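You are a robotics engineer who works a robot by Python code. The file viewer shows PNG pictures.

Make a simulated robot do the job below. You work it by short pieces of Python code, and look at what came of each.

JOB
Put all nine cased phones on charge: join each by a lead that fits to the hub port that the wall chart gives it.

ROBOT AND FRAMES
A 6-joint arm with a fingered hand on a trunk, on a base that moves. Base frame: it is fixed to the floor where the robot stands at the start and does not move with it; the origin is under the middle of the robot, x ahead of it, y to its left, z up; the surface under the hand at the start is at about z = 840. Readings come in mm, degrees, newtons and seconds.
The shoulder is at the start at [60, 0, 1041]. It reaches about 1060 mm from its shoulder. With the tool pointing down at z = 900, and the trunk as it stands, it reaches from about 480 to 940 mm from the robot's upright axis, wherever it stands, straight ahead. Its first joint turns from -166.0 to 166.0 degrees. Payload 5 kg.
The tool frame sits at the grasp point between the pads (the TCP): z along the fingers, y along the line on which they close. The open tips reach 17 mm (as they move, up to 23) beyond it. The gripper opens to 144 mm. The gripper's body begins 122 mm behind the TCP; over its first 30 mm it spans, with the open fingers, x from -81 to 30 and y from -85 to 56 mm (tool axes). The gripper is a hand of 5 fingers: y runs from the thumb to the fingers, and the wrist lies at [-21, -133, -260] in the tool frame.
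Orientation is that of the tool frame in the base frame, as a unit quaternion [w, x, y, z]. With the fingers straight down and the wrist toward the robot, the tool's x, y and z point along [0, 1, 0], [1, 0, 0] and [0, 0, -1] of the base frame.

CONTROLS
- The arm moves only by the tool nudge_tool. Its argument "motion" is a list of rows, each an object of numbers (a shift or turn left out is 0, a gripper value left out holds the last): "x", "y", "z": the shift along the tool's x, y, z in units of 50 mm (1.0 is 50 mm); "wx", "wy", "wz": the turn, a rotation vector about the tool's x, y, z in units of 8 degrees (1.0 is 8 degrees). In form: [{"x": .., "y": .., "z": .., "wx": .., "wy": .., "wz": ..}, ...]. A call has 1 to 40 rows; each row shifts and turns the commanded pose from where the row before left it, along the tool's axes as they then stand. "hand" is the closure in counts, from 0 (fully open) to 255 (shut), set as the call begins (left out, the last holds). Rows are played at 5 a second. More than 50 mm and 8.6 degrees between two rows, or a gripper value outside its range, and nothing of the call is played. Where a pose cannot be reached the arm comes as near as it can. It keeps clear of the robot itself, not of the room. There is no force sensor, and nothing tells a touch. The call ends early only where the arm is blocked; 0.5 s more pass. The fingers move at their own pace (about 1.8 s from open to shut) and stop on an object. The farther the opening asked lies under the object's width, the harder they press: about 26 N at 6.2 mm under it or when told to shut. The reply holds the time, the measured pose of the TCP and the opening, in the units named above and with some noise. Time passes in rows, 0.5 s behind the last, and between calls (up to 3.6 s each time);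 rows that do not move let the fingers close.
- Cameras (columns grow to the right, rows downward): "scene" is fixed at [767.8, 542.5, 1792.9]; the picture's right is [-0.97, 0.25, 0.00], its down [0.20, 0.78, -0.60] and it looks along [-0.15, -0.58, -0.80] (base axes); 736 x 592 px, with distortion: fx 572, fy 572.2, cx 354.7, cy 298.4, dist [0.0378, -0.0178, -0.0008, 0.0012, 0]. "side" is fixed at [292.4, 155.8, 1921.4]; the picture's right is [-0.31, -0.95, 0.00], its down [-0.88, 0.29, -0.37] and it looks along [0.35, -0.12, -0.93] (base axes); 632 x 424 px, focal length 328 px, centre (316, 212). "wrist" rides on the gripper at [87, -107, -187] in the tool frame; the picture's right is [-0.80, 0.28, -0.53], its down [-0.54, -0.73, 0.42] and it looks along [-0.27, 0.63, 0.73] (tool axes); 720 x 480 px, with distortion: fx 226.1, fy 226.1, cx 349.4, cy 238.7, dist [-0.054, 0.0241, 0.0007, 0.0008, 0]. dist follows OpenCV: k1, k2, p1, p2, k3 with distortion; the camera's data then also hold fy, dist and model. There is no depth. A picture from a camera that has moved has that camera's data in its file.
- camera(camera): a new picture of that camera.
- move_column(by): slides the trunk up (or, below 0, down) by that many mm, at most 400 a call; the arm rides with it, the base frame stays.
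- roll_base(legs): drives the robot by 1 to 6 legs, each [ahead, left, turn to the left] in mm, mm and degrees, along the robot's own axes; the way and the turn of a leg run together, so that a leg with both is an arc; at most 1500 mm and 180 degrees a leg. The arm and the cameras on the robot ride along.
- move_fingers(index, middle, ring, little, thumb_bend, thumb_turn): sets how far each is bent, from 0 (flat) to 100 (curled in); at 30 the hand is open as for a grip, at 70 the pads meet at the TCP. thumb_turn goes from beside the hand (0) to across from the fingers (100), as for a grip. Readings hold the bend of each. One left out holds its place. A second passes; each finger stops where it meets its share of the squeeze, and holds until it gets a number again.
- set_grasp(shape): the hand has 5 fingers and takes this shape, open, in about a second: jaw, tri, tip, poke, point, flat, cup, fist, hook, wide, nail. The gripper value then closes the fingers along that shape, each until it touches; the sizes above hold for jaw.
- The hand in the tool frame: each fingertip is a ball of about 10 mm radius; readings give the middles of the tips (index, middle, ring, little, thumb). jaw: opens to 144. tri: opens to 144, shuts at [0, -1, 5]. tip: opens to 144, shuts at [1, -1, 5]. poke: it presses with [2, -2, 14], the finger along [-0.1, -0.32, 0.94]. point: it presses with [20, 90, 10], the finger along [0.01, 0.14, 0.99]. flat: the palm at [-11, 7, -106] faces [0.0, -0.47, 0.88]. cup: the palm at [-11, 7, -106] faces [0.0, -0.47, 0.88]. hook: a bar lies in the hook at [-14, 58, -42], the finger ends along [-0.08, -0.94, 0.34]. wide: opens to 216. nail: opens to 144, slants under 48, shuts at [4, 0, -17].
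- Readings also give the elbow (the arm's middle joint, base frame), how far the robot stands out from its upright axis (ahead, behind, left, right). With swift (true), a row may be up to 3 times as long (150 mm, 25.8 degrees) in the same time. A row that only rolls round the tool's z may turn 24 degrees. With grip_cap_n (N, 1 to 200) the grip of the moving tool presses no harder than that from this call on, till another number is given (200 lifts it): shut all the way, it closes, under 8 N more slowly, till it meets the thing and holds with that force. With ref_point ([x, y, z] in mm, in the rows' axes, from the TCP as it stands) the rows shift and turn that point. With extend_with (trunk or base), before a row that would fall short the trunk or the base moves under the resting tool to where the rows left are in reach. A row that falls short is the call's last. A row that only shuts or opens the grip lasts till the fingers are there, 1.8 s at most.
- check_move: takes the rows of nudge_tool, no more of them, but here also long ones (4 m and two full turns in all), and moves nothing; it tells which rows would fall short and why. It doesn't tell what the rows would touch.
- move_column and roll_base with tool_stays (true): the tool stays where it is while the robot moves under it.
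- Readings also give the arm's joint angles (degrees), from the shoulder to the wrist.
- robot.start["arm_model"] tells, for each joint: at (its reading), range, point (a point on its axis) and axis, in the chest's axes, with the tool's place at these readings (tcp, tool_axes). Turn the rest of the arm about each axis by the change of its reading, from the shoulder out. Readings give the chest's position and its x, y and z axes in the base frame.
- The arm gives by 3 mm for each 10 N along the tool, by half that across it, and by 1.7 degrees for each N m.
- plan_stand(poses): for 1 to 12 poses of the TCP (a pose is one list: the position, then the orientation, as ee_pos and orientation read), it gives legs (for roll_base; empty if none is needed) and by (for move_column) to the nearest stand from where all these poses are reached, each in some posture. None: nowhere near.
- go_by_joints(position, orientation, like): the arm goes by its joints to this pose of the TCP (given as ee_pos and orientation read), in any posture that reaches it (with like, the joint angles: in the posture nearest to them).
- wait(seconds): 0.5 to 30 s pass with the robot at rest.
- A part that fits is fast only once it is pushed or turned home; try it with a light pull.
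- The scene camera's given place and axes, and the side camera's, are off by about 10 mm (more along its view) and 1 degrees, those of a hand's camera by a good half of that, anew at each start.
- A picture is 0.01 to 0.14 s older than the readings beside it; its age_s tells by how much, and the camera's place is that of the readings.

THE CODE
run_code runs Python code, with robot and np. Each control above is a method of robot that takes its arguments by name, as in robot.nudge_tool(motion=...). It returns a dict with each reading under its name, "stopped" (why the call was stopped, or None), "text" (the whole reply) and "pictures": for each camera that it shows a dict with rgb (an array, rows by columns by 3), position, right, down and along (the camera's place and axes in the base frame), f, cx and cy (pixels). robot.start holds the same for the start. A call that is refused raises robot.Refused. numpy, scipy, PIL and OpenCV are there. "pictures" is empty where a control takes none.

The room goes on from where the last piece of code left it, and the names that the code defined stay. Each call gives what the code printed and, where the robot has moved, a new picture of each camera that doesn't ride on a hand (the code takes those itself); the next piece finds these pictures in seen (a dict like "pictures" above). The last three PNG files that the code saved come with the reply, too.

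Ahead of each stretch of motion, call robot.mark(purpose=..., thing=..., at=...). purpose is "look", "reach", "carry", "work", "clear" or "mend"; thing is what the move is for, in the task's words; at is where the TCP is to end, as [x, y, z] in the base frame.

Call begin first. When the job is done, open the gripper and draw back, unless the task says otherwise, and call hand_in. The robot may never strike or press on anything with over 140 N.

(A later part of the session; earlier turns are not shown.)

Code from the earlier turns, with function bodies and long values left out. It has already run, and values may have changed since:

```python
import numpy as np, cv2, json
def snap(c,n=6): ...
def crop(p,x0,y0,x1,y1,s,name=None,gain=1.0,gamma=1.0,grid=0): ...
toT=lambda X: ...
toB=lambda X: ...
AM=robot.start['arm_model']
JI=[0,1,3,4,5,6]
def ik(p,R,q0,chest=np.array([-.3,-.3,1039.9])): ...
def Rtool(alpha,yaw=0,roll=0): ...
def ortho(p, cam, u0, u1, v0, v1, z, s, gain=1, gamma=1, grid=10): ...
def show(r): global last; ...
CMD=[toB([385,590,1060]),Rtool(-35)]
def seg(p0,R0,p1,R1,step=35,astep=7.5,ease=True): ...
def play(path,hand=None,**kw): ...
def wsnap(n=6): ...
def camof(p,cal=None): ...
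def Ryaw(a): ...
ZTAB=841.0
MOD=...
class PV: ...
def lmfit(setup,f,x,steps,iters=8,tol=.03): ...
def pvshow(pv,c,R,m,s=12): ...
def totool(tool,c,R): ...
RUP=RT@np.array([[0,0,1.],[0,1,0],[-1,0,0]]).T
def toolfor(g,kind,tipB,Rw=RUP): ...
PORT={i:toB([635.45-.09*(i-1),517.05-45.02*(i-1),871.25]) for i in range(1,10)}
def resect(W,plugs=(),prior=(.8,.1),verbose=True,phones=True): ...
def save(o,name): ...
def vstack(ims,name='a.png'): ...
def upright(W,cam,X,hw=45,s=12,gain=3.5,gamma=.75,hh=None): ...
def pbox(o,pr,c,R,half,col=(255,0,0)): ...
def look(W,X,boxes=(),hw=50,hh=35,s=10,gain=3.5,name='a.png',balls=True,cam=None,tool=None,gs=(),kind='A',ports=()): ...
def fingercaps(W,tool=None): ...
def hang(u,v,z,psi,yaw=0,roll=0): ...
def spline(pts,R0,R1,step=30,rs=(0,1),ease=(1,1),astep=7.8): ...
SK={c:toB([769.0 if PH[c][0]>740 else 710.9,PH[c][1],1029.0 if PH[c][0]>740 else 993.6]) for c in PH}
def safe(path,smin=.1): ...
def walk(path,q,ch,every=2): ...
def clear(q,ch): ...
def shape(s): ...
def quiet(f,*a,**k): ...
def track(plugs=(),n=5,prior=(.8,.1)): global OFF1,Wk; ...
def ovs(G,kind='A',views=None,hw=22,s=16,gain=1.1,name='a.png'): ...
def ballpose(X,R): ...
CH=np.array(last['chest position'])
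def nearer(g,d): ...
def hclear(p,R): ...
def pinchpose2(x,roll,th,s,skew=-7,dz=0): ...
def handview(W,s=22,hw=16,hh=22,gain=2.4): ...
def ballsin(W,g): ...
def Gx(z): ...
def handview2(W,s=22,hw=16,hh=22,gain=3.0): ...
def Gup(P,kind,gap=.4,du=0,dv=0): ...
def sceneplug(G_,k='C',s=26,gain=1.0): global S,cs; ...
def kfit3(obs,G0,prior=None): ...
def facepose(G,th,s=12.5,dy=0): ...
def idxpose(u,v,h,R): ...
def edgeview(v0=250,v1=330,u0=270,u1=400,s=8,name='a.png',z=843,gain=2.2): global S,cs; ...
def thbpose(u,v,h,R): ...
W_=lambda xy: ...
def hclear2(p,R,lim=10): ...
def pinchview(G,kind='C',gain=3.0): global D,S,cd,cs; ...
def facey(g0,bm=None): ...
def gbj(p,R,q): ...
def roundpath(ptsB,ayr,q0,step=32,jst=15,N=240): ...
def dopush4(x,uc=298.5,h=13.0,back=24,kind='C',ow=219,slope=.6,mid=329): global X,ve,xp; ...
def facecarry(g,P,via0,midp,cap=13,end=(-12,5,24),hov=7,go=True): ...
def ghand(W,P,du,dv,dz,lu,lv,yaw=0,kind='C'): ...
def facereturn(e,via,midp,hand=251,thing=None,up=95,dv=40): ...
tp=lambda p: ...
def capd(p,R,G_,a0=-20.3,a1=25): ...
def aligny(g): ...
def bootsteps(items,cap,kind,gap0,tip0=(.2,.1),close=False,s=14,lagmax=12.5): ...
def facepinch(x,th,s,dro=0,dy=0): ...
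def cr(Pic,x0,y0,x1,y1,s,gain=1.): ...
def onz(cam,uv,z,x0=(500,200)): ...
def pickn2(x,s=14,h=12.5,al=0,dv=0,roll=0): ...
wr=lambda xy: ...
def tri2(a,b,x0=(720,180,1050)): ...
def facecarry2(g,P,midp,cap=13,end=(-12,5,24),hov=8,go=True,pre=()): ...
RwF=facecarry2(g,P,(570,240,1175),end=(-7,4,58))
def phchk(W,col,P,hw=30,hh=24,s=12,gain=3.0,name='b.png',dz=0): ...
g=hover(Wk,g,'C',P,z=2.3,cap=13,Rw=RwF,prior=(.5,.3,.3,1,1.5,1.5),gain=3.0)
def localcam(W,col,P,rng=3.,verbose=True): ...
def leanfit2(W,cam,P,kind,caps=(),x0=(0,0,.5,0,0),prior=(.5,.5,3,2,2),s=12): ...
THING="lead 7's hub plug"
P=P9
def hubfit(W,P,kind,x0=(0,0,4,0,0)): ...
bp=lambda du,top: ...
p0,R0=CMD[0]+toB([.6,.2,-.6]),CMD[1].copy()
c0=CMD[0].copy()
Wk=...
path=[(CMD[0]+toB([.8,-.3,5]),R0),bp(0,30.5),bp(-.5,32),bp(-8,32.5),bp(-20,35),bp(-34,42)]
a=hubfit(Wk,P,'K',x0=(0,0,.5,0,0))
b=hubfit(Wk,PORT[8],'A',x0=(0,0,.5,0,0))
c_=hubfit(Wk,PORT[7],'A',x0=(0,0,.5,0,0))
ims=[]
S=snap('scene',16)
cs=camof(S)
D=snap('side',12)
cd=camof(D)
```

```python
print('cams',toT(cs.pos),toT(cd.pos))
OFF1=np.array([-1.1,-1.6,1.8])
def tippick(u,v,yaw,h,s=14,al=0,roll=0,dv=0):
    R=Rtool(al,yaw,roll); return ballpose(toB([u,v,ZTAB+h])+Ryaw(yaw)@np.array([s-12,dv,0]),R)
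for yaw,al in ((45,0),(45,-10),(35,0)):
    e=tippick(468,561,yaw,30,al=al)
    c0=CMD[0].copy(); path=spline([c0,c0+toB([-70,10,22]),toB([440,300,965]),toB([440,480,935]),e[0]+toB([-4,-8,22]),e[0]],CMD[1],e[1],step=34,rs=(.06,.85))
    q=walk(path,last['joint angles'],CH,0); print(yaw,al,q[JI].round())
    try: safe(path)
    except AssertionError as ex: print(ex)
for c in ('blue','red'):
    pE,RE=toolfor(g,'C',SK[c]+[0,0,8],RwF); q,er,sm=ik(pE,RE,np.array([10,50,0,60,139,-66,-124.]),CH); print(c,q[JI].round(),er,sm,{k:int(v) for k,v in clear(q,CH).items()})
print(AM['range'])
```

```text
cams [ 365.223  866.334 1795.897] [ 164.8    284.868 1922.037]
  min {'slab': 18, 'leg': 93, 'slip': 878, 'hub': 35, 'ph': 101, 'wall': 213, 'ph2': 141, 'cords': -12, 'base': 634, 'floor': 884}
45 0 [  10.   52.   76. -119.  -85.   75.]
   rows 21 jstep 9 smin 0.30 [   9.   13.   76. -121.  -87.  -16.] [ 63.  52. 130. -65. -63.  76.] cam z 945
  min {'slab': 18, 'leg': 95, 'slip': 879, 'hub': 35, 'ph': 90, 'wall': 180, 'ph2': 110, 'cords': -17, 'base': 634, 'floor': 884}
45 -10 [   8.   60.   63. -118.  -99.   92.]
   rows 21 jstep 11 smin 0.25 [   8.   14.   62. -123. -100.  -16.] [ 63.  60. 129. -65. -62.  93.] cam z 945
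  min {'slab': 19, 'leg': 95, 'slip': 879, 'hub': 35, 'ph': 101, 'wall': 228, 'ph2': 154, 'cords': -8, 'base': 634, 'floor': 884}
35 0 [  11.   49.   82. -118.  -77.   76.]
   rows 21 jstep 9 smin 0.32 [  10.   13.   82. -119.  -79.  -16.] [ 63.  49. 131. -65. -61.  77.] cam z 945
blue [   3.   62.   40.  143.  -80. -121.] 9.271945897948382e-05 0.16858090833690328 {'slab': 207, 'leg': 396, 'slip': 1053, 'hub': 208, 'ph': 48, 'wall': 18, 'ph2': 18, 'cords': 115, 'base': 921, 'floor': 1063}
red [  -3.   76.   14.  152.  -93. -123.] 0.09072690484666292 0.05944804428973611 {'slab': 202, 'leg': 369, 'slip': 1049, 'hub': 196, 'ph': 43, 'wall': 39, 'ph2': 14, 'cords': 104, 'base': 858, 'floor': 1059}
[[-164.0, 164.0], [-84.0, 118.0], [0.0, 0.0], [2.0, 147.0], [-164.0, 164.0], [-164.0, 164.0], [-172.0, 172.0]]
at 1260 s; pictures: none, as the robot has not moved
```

```python
THING="lead 1's phone plug"
e=tippick(468,561,45,28,al=0)
c0=CMD[0].copy(); path=spline([c0,c0+toB([-70,10,22]),toB([435,300,970]),toB([430,480,945]),e[0]+toB([-5,-8,24]),e[0]],CMD[1],e[1],step=34,rs=(.06,.85))
walk(path,last['joint angles'],CH,0); safe(path)
robot.mark(purpose='reach',thing=THING,at=list(e[0]))
play(path+[path[-1]],hand=220,grip_cap_n=8)
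track(n=14); G=hang(468,561.5,847.5,0,45,60); X=G[0]
look(Wk,X,hw=40,hh=32,s=11,gain=2.6,gs=[totool(Wk['tool'],*G)],tool=Wk['tool'],cam=Wk['camr'],name='b.png',kind='C')
ovs(G,'C',hw=15,s=22)
```

```text
min {'slab': 16, 'leg': 92, 'slip': 877, 'hub': 36, 'ph': 101, 'wall': 213, 'ph2': 140, 'cords': -13, 'base': 634, 'floor': 882}
   rows 21 jstep 9 smin 0.30 [   9.   12.   76. -120.  -87.  -16.] [ 63.  52. 131. -65. -63.  76.] cam z 945
t 1265.2 T [468.883 563.282 875.   ] alpha -0.1 y [-0.711  0.704  0.002] w 20.2 stop None q [9.7, 51.5, 0.0, 76.7, -119.4, -85.0, 74.6] chest [51.4, 202.2, 1169.5]
   n 22 cmd [470.373 565.287 872.   ] meas-cmd [-1.489 -2.005  3.   ] rot [0.089 0.072 0.29 ] tips [0.6, 17.7, 5.2] [0.5, -20.9, 4.2]
resect n 0 0 cost 0/6 d [0. 0. 0. 0. 0. 0.] tool [469.061 562.388 874.094] -cmd [-1.312 -2.899  2.094] rot [0.072 0.077 0.289]
at 1265 s; pictures: scene, side, b.png, a.png
```

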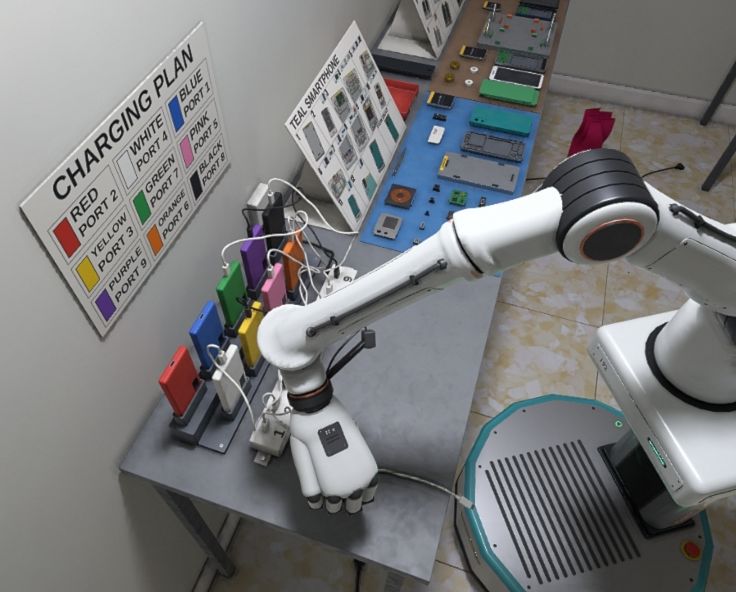

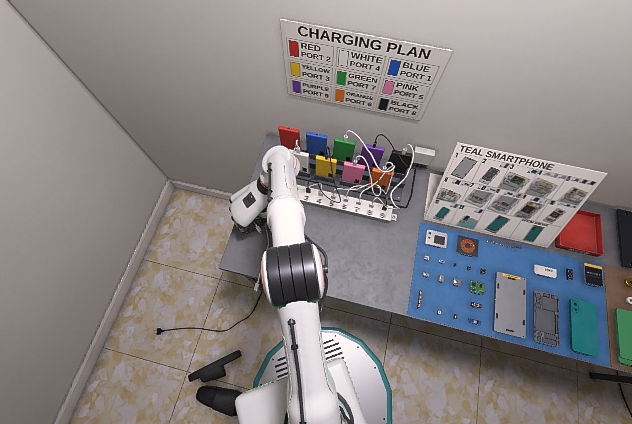

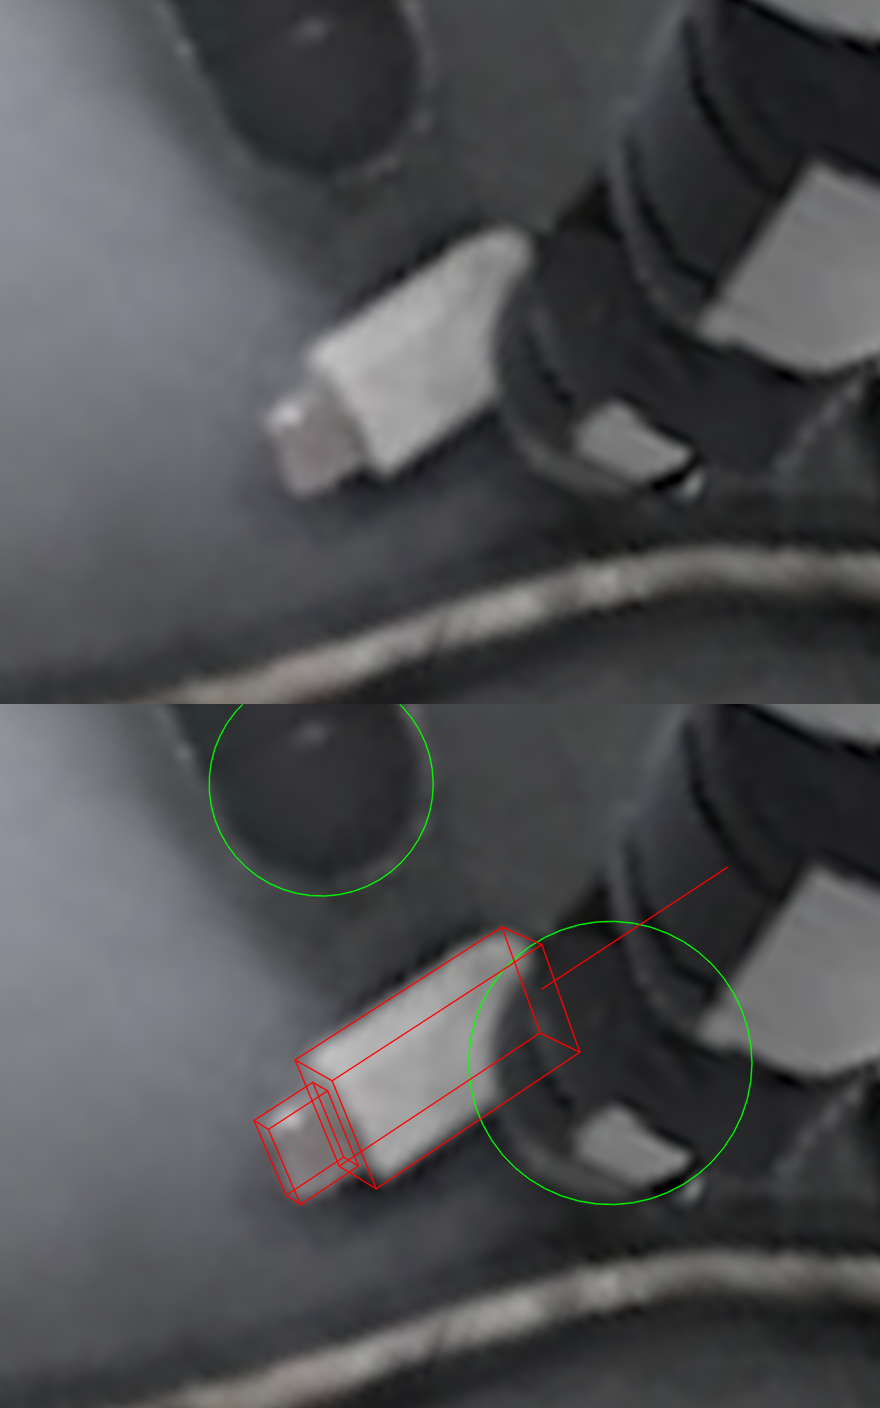

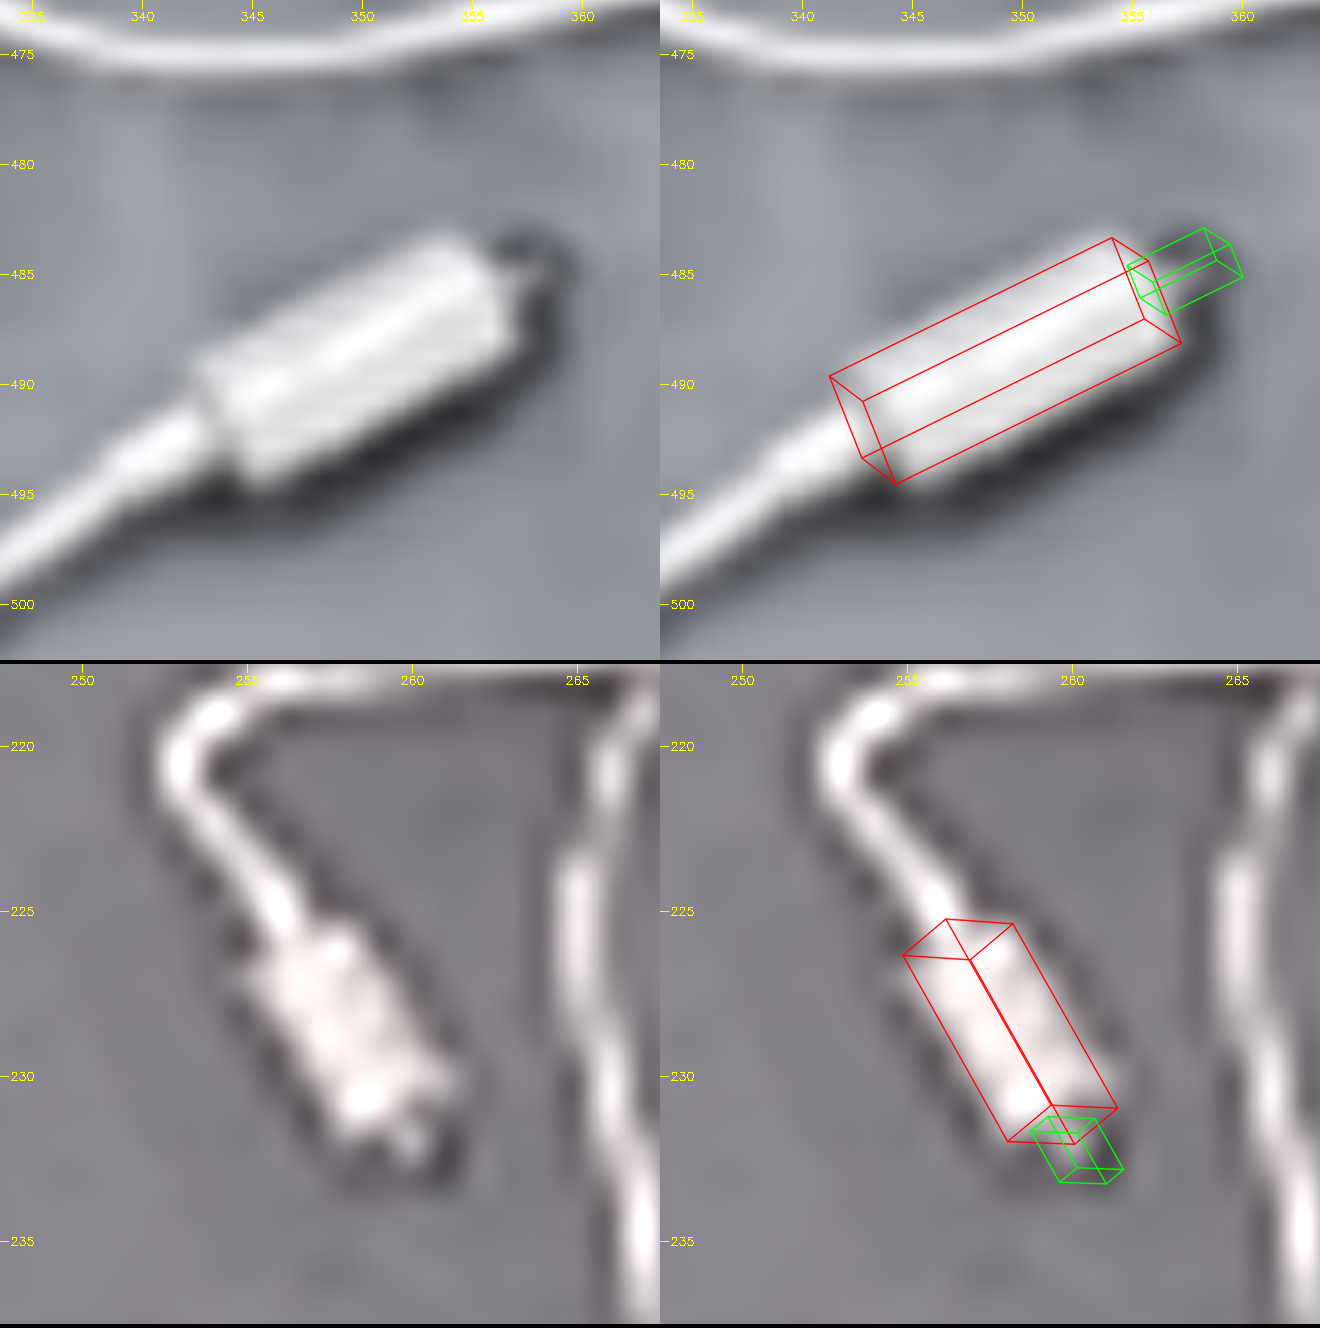

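```python
OFF1=np.array([-1.1,-2.4,2.2])
e=tippick(468,561.3,45,13,s=14.5,roll=-5,dv=1.2)
robot.mark(purpose='reach',thing=THING,at=list(e[0]))
play(safe(seg(CMD[0],CMD[1],e[0],e[1],step=6)),hand=222); play([e]*2,hand=255,grip_cap_n=8)
robot.mark(purpose='carry',thing=THING,at=list(e[0]+[0,0,14]))
play([(e[0]+[0,0,5],e[1]),(e[0]+toB([-4,2,14]),e[1])],hand=255,grip_cap_n=8)
track(n=10); ft=np.array(Wk['read']['fingertips']); print(ft[0],ft[4],np.linalg.norm(ft[0]-ft[4]))
g=totool((e[0]+toB(OFF1),e[1]),*G); Xc=Wk['tool'][0]+Wk['tool'][1]@g[0]
look(Wk,Xc,hw=40,hh=32,s=11,gain=2.8,gs=[g],tool=Wk['tool'],cam=Wk['camr'],name='b.png',kind='C')
```

```text
rows 4 jstep 2 smin 0.30 [   7.   51.   77. -125.  -83.   74.] [   9.   52.   78. -120.  -78.   75.] cam z 1052
t 1266.5 T [468.479 566.117 859.2  ] alpha 3.5 y [-0.705  0.704 -0.085] w 20.4 stop None q [7.7, 50.8, 0.0, 78.7, -124.6, -78.5, 74.4] chest [51.2, 202.4, 1169.5]
   n 4 cmd [469.585 567.882 856.495] meas-cmd [-1.106 -1.765  2.705] rot [0.148 0.064 0.077] tips [0.6, 17.7, 5.2] [0.5, -20.9, 4.2]
t 1268.2 T [469.037 566.359 859.2  ] alpha 3.5 y [-0.705  0.704 -0.085] w 0.4 stop None q [7.6, 50.8, 0.0, 78.8, -124.6, -78.4, 74.4] chest [51.2, 202.4, 1169.5]
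   n 2 cmd [469.585 567.882 856.495] meas-cmd [-0.547 -1.523  2.705] rot [0.148 0.064 0.077] tips [2.1, 9.8, 6.9] [0.5, -13.9, 4.6]
t 1269.1 T [463.842 567.763 872.9  ] alpha 3.5 y [-0.705  0.704 -0.085] w 0.0 stop None q [7.3, 49.1, 0.0, 79.7, -124.5, -79.0, 75.2] chest [51.4, 202.4, 1169.4]
   n 2 cmd [465.585 569.882 870.495] meas-cmd [-1.742 -2.119  2.405] rot [0.148 0.064 0.077] tips [3.2, 5.8, 5.2] [0.4, -9.1, 3.2]
resect n 3 0 cost 0/12 d [ 0.061  0.051  0.027 -0.023  0.027  0.003] tool [464.751 567.783 873.053] -cmd [-0.834 -2.099  2.559] rot [0.132 0.044 0.163]
[3.2 5.8 5.2] [ 0.4 -9.1  3.2] 15.292154851426268
at 1269 s; pictures: scene, side, b.png
```

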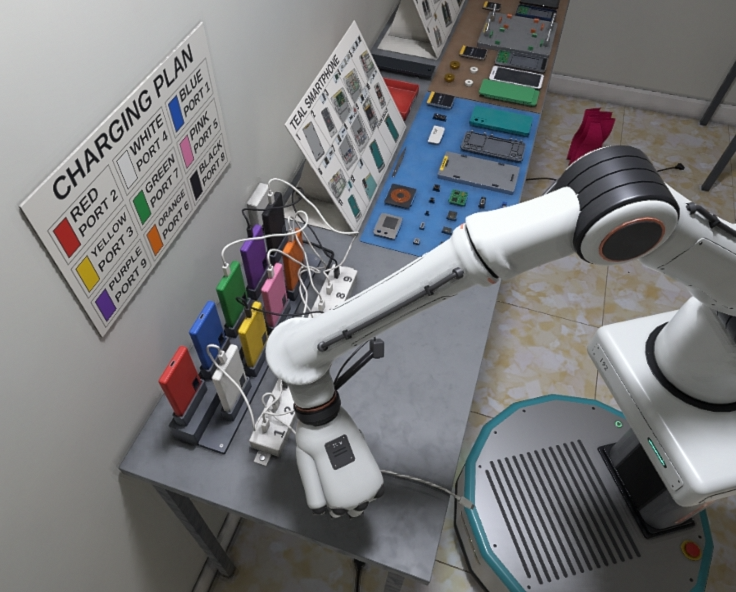

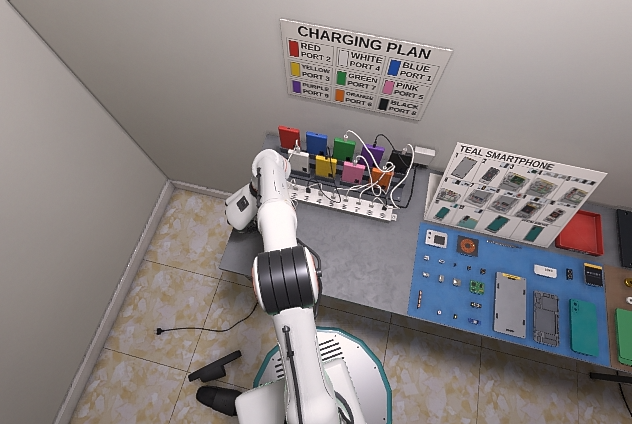

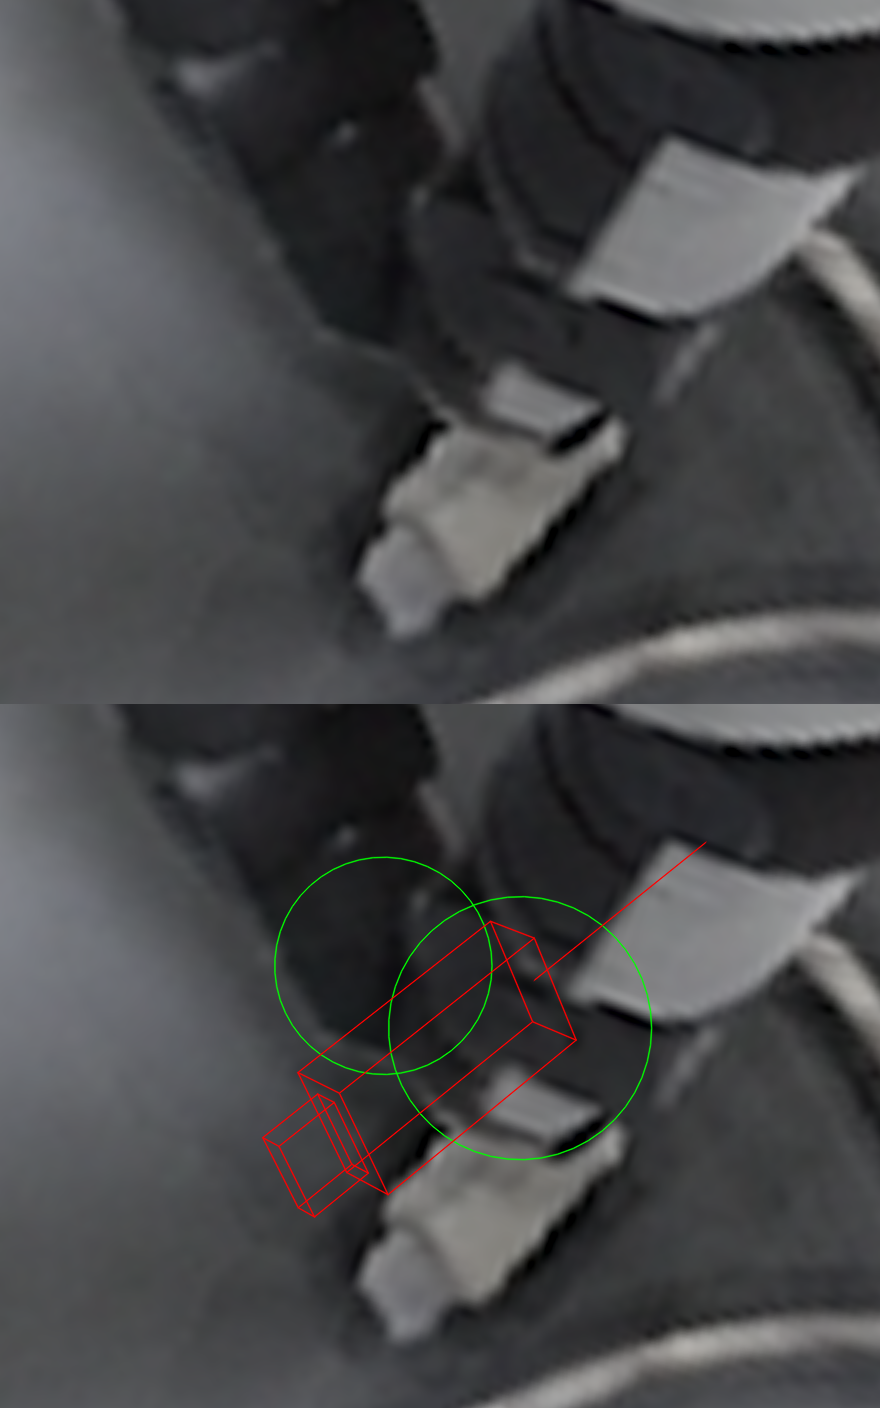

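```python
e=pickn2([468,560,45],s=14,h=62,roll=0)
robot.mark(purpose='mend',thing=THING,at=list(e[0]))
play(safe(seg(CMD[0],CMD[1],e[0],e[1],step=9)),hand=200,grip_cap_n=8)
shape('nail')
track(n=14); S=snap('scene',8); cs=camof(S); D=snap('side',8); cd=camof(D)
def hangfit(views,x0,prior,kind='C',s=10,name='a.png',iters=10,ontable=False):
    m=MOD[kind]; x0=np.array(x0,float)
    def Gx(x):
        x=np.array(x,float)
        if ontable:
            r=np.radians(x[5]); x[2]=ZTAB+(m[1]-1)*abs(np.sin(r))+(m[2]-1)*abs(np.cos(r))+1+11*abs(np.sin(np.radians(x[3])))
        return hang(*x)
    pv=[PV(p,c,*Gx(x0),m,caps=fingercaps(p) if (p['cam']=='wrist' and p['read']['gripper_width']<60) else ()) for p,c in views]
    def su(x):
        for v in pv: v.setup(*Gx(x),m)
    x,sd,cost=lmfit(su,lambda x:np.concatenate([v.res(*Gx(x),m) for v in pv]+[np.tile((x-x0)/np.array(prior)*.7,50)]),x0,[.2,.2,.2,1,1,1],iters)
    su(x); G_=Gx(x); x[2]=G_[0][2]; print('hangfit',x.round(1),'cost %.2f'%cost)
    if name: vstack([pvshow(v,*G_,m,s) for v in pv],name)
    return x
x=hangfit([(Wk,Wk['camr'])],[467.5,560.5,847,0,50,50],(3,3,1,2,8,20),ontable=True); G=hang(*x); X=G[0]
look(Wk,X,hw=45,hh=35,s=10,gain=2.0,gs=[totool(Wk['tool'],*G)],tool=Wk['tool'],cam=Wk['camr'],name='b.png',kind='C')
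```

```text
rows 3 jstep 3 smin 0.30 [   8.   50.   76. -123.  -86.   75.] [  10.   51.   78. -119.  -81.   76.] cam z 1068
t 1270.2 T [471.111 563.889 885.9  ] alpha 0.1 y [-0.709  0.705 -0.002] w 31.1 stop None q [9.6, 50.8, 0.0, 76.1, -119.2, -86.2, 76.2] chest [51.5, 202.3, 1169.5]
   n 3 cmd [472.44  566.412 883.441] meas-cmd [-1.329 -2.523  2.459] rot [-0.089 -0.072  0.176] tips [0.3, 26.4, 6.0] [-0.6, -26.7, 4.1]
t 1271.1 T [471.022 563.474 886.1  ] alpha 0.1 y [-0.709  0.705 -0.004] w 130.2 stop None q [9.6, 50.7, 0.0, 76.2, -119.3, -86.2, 76.2] chest [51.5, 202.3, 1169.5]
resect n 0 0 cost 0/6 d [0. 0. 0. 0. 0. 0.] tool [470.215 563.286 886.922] -cmd [-2.225 -3.126  3.481] rot [-0.119  0.014  0.186]
hangfit [468.9 559.4 846.9  -0.   53.4  38.5] cost 1.15
at 1279 s; pictures: scene, side, a.png, b.png
```

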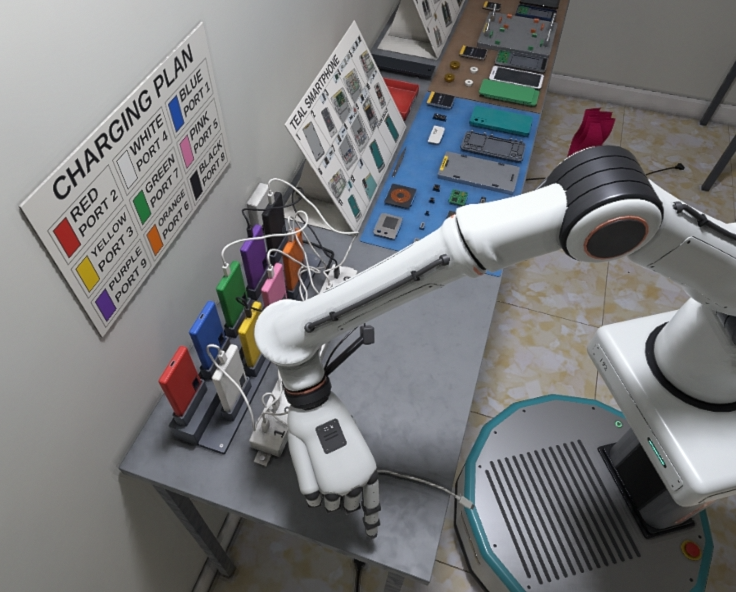

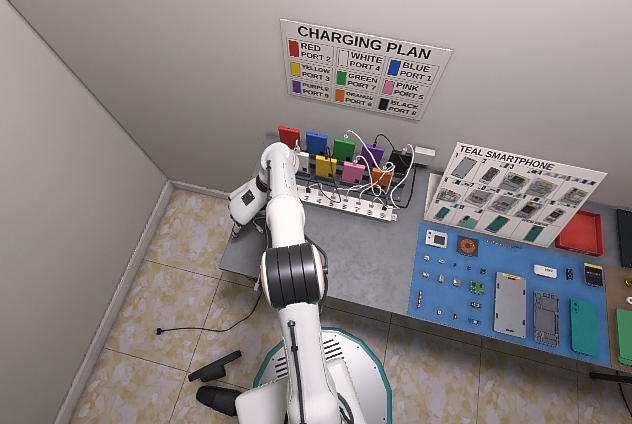

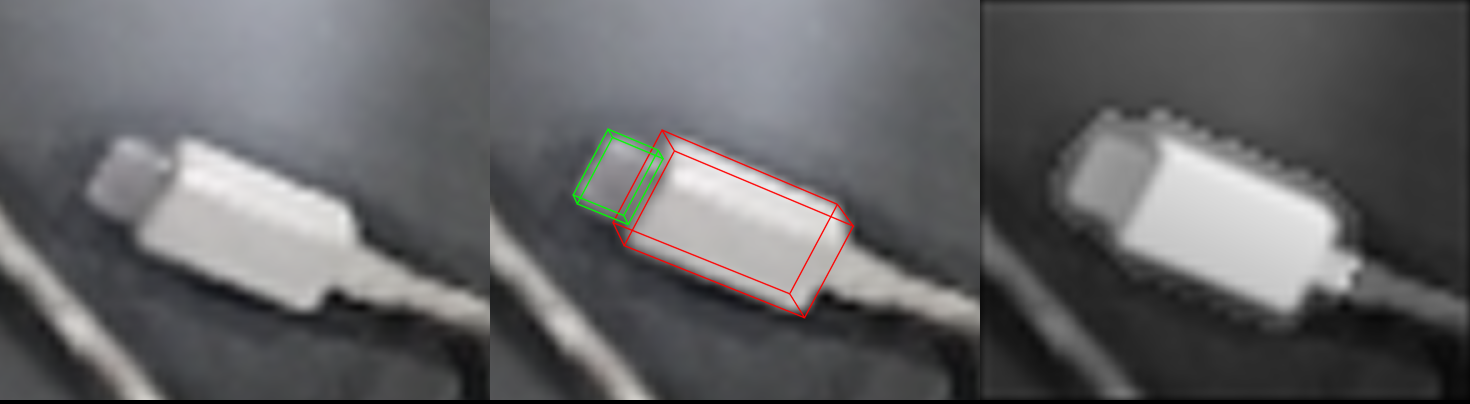

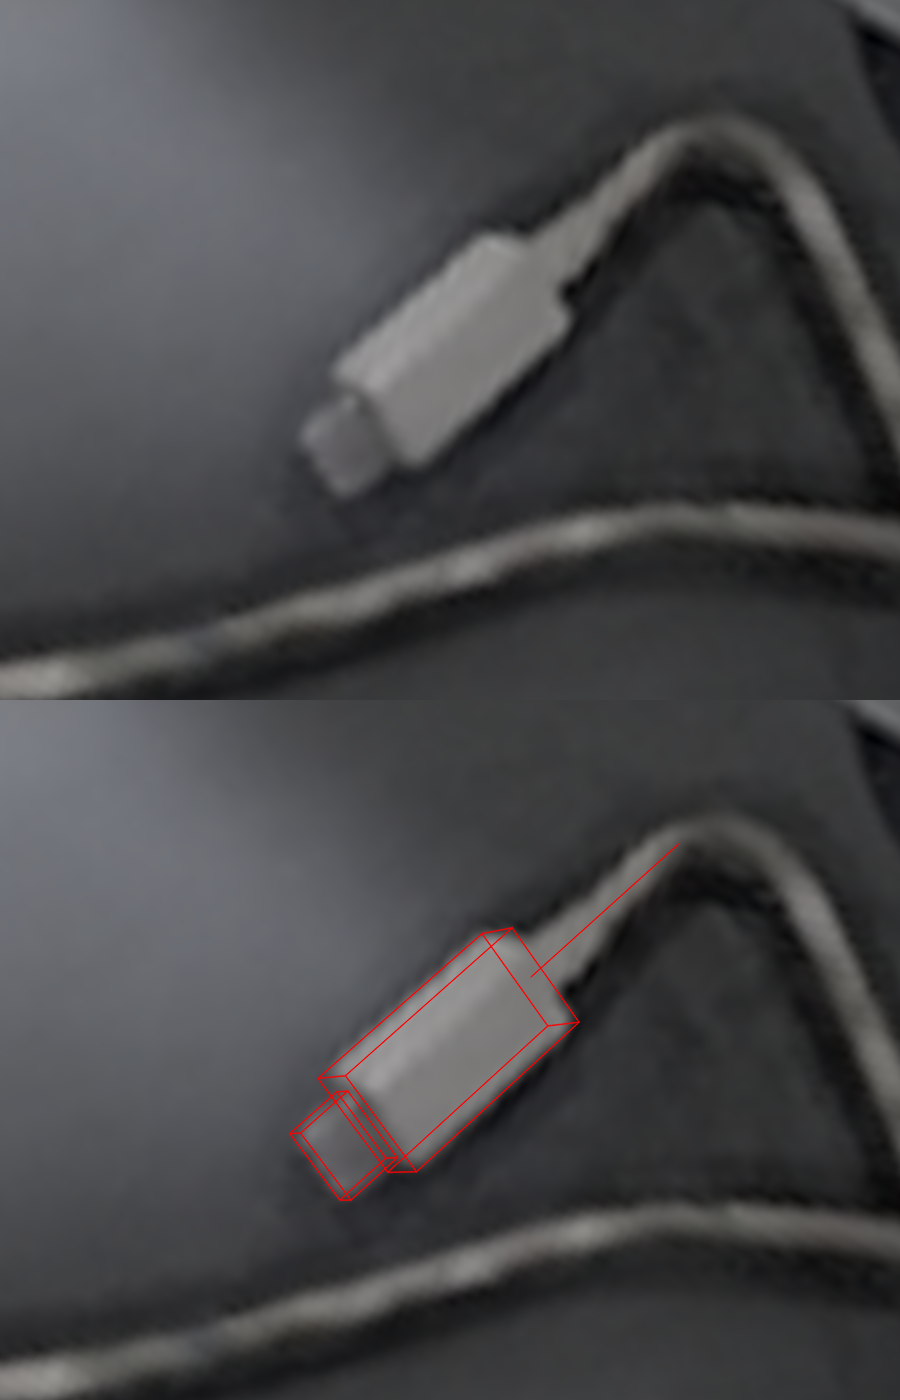

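```python
x=np.array([468.9,559.6,847.5,0,53,66.]); G=hang(*x)
OFF1=np.array([-1.5,-2.6,2.6])
e=pickn2([x[0],x[1],50],s=13.5,h=9.6,dv=1.2)
robot.mark(purpose='mend',thing=THING,at=list(e[0]))
a=(e[0]+[0,0,24],e[1])
play(safe(seg(CMD[0],CMD[1],a[0],a[1],step=3.2,ease=False)+[a]*0),hand=224,grip_cap_n=26)
if last['gripper_width']>26: play([a],hand=224)
play(safe(seg(a[0],a[1],e[0],e[1],step=7)),hand=224)
track(n=6); ft=np.array(Wk['read']['fingertips']); print('balls',toT(Wk['tool'][0]+Wk['tool'][1]@ft[0]),toT(Wk['tool'][0]+Wk['tool'][1]@ft[4]))
i0=look(Wk,G[0]+[0,0,4],hw=30,hh=28,s=10,gain=2.8,gs=[totool(Wk['tool'],*G)],tool=Wk['tool'],cam=Wk['camr'],name=None,kind='C')
play([e]*2,hand=255,grip_cap_n=6)
track(n=6); ft=np.array(Wk['read']['fingertips']); print('balls',toT(Wk['tool'][0]+Wk['tool'][1]@ft[0]),toT(Wk['tool'][0]+Wk['tool'][1]@ft[4]),np.linalg.norm(ft[0]-ft[4]))
g=totool(Wk['tool'],*G)
i1=look(Wk,G[0]+[0,0,4],hw=30,hh=28,s=10,gain=2.8,gs=[g],tool=Wk['tool'],cam=Wk['camr'],name=None,kind='C')
play([(e[0]+[0,0,4],e[1]),(e[0]+toB([-2,1,9]),e[1])],hand=255,grip_cap_n=6)
track(n=8); ft=np.array(Wk['read']['fingertips']); print(np.linalg.norm(ft[0]-ft[4]))
i2=look(Wk,G[0]+[0,0,11],hw=30,hh=28,s=10,gain=2.8,gs=[g],tool=Wk['tool'],cam=Wk['camr'],name=None,kind='C')
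save(np.hstack([i0,i1,i2]),'a.png')
```

```text
rows 9 jstep 1 smin 0.29 [   9.   52.   72. -120.  -87.   73.] [  10.   56.   75. -119.  -86.   76.] cam z 1042
t 1281.8 T [469.966 567.317 858.4  ] alpha -0.2 y [-0.768  0.641  0.004] w 21.1 stop None q [9.0, 55.1, 0.0, 72.8, -119.8, -87.9, 73.0] chest [51.5, 202.3, 1169.5]
   n 9 cmd [472.376 567.2   855.   ] meas-cmd [-2.41   0.117  3.4  ] rot [0.172 0.152 0.137] tips [4.3, 17.8, -16.1] [3.2, -24.1, -17.6]
   rows 5 jstep 1 smin 0.28 [   9.   56.   72. -121.  -87.   71.] [   9.   58.   72. -120.  -86.   73.] cam z 1018
t 1283.1 T [471.882 565.46  834.4  ] alpha -0.1 y [-0.768  0.641  0.002] w 17.2 stop None q [9.1, 57.5, 0.0, 72.0, -120.3, -86.2, 71.3] chest [51.2, 202.2, 1169.6]
   n 5 cmd [472.376 567.2   831.   ] meas-cmd [-0.494 -1.74   3.4  ] rot [0.086 0.076 0.137] tips [3.9, 18.1, -15.7] [3.3, -20.3, -18.7]
resect n 0 0 cost 0/6 d [0. 0. 0. 0. 0. 0.] tool [472.634 564.095 835.991] -cmd [ 0.258 -3.105  4.991] rot [ 0.043 -0.029  0.209]
balls [456.222 572.67  851.689] [486.111 548.553 854.686]
t 1284.7 T [472.489 565.257 834.4  ] alpha 0.1 y [-0.768  0.641 -0.002] w 4.8 stop None q [9.0, 57.4, 0.0, 72.1, -120.6, -86.0, 71.4] chest [51.3, 202.2, 1169.5]
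   n 2 cmd [472.376 567.2   831.   ] meas-cmd [ 0.113 -1.943  3.4  ] rot [-0.086 -0.076  0.137] tips [5.2, 10.3, -17.0] [2.7, -15.0, -17.7]
resect n 0 0 cost 0/6 d [0. 0. 0. 0. 0. 0.] tool [472.208 564.796 835.353] -cmd [-0.168 -2.404  4.353] rot [ 0.1   -0.191  0.263]
balls [460.907 567.352 852.32 ] [481.958 553.1   853.065] 25.432852769597044
t 1285.6 T [468.672 568.029 841.3  ] alpha -0.1 y [-0.768  0.641  0.002] w 3.9 stop None q [8.8, 56.4, 0.0, 72.8, -120.3, -86.3, 71.8] chest [51.5, 202.3, 1169.4]
   n 2 cmd [470.376 568.2   840.   ] meas-cmd [-1.704 -0.171  1.3  ] rot [0.086 0.076 0.137] tips [5.2, 10.3, -17.0] [2.7, -15.0, -17.7]
resect n 0 0 cost 0/6 d [0. 0. 0. 0. 0. 0.] tool [466.994 565.708 841.225] -cmd [-3.382 -2.491  1.225] rot [0.075 0.098 0.328]
25.432852769597044
at 1286 s; pictures: scene, side, a.png
```

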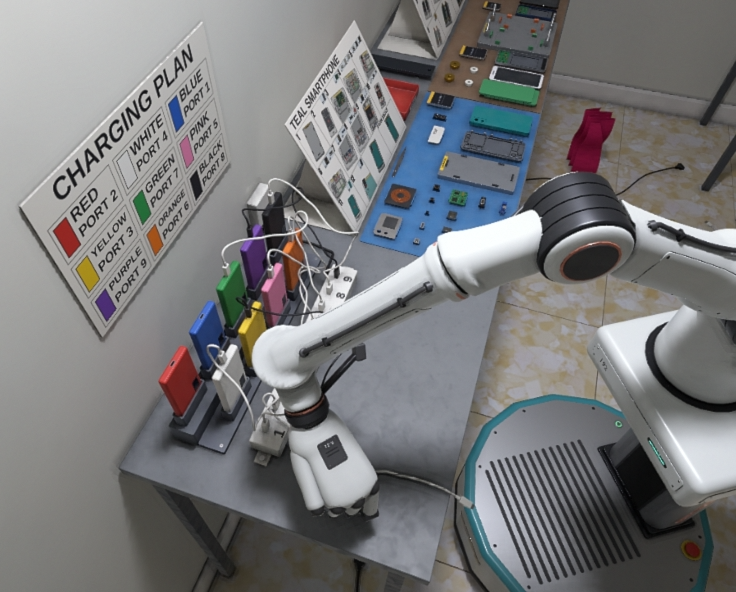

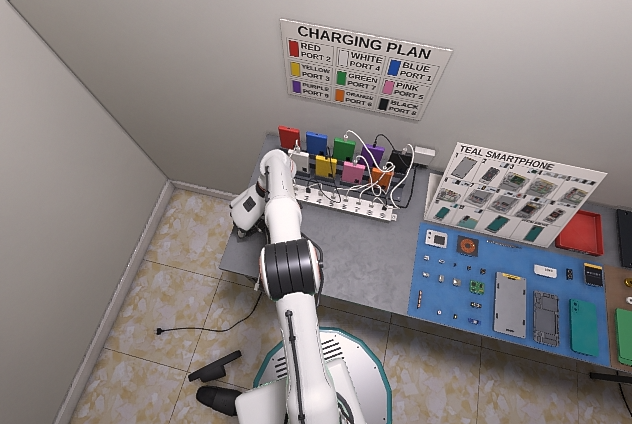

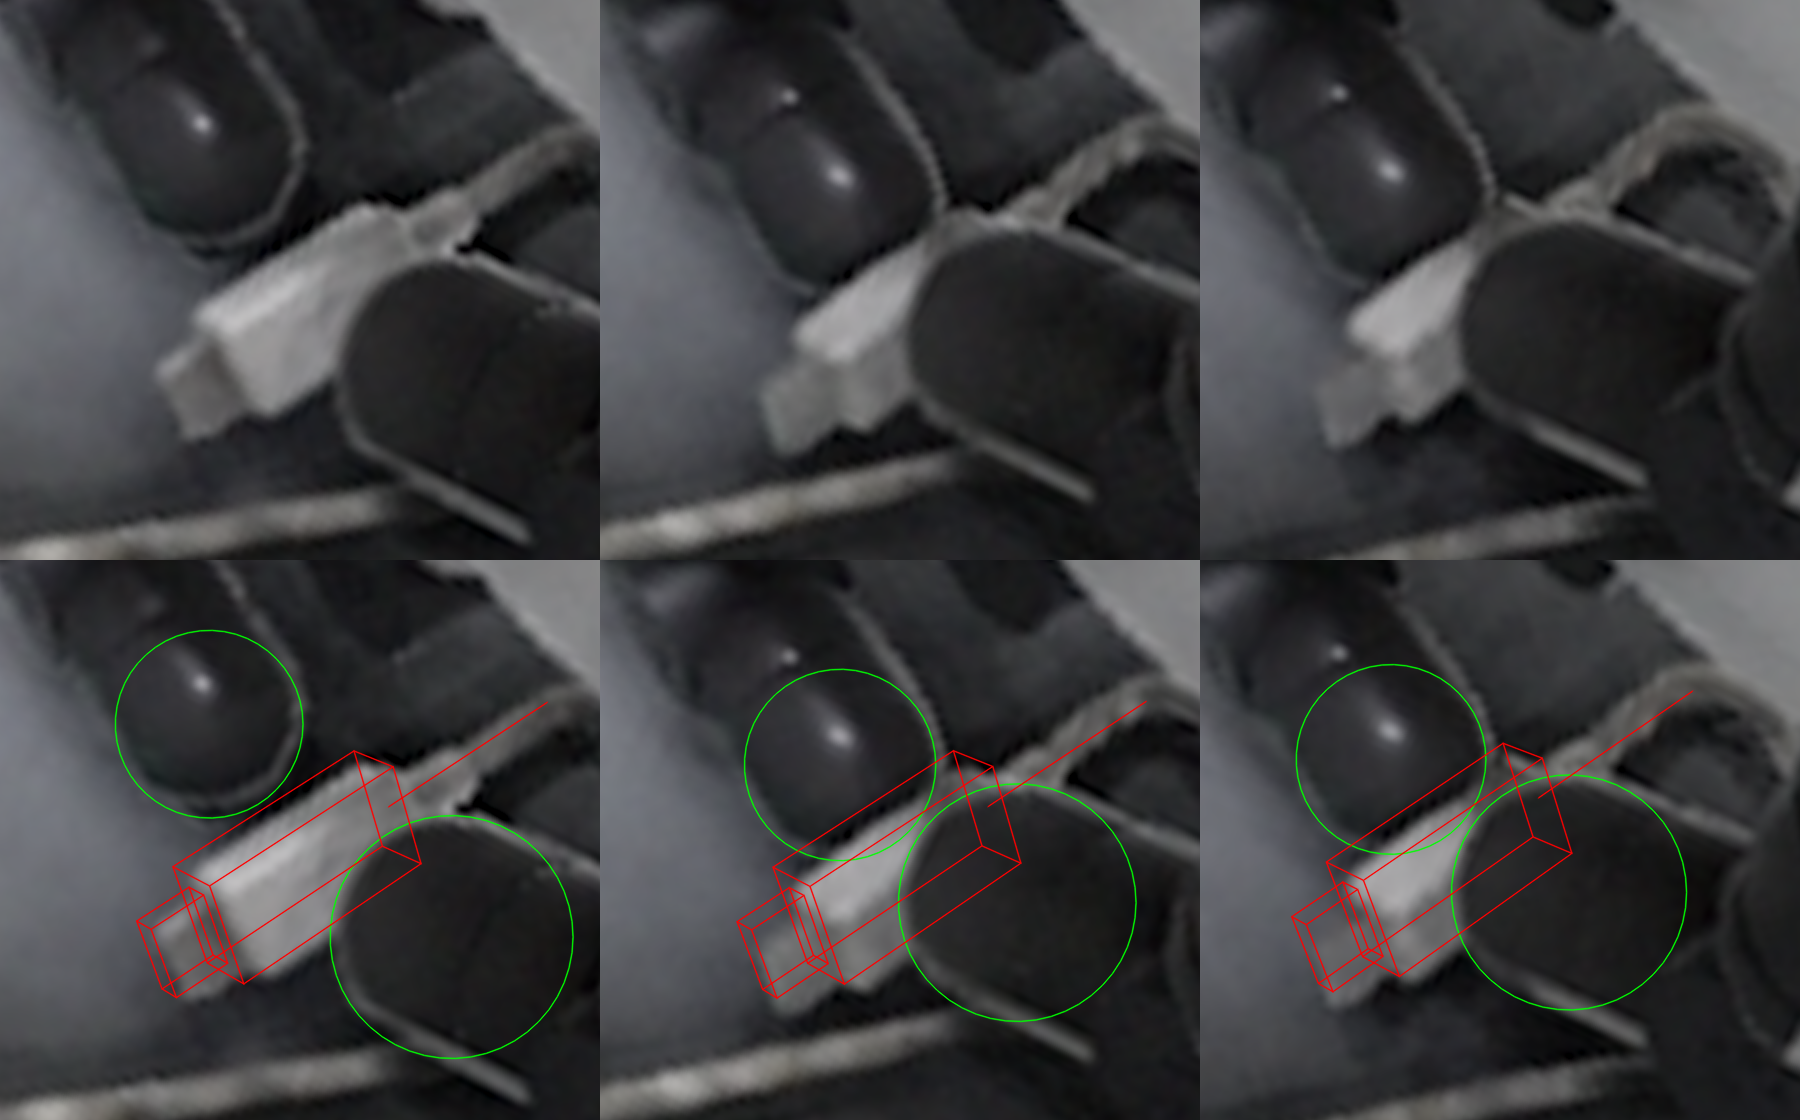

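```python
OFF1=np.array([-1.0,-2.0,2.2])
pM,RM=pickn2([345,588,-20],s=13.5,h=20)
c0=CMD[0].copy()
path=spline([c0,c0+toB([-14,10,5]),toB([415,595,846]),pM],CMD[1],RM,step=13,ease=(1,1),rs=(0,.9))
walk(path,last['joint angles'],CH,0); safe(path)
robot.mark(purpose='carry',thing=THING,at=list(pM))
play(path,hand=255,grip_cap_n=6)
track(n=8); Xc=Wk['tool'][0]+Wk['tool'][1]@g[0]; print(toT(Xc))
look(Wk,Xc,hw=50,hh=36,s=9,gain=2.4,gs=[g],tool=Wk['tool'],cam=Wk['camr'],name='b.png',kind='C')
S=snap('scene',8); cs=camof(S); save(crop(S,235,370,490,560,6,grid=10),'a.png')
```

```text
min {'slab': -13, 'leg': 20, 'slip': 796, 'hub': 76, 'ph': 95, 'wall': 213, 'ph2': 127, 'cords': -18, 'base': 583, 'floor': 852}
   rows 15 jstep 8 smin 0.15 [  -1.   29.   74. -120.  -84.   47.] [  9.  56. 127. -66. -25.  73.] cam z 1029
t 1288.8 T [350.022 586.692 844.2  ] alpha 0.0 y [ 0.339  0.941 -0.004] w 4.1 stop None q [-0.5, 28.3, 0.0, 126.9, -68.1, -25.2, 48.8] chest [49.6, 202.6, 1168.4]
   n 15 cmd [350.963 588.726 841.8  ] meas-cmd [-0.942 -2.033  2.4  ] rot [-0.228 -0.026  0.168] tips [5.2, 10.3, -17.0] [2.7, -15.0, -17.7]
resect n 16 0 cost 4/38 d [ 0.278  0.108 -0.26  -0.047  0.025  0.071] tool [348.552 585.797 845.943] -cmd [-2.412 -2.928  4.143] rot [-0.306  0.037  0.114]
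[342.583 587.178 858.107]
at 1289 s; pictures: scene, side, b.png, a.png
```

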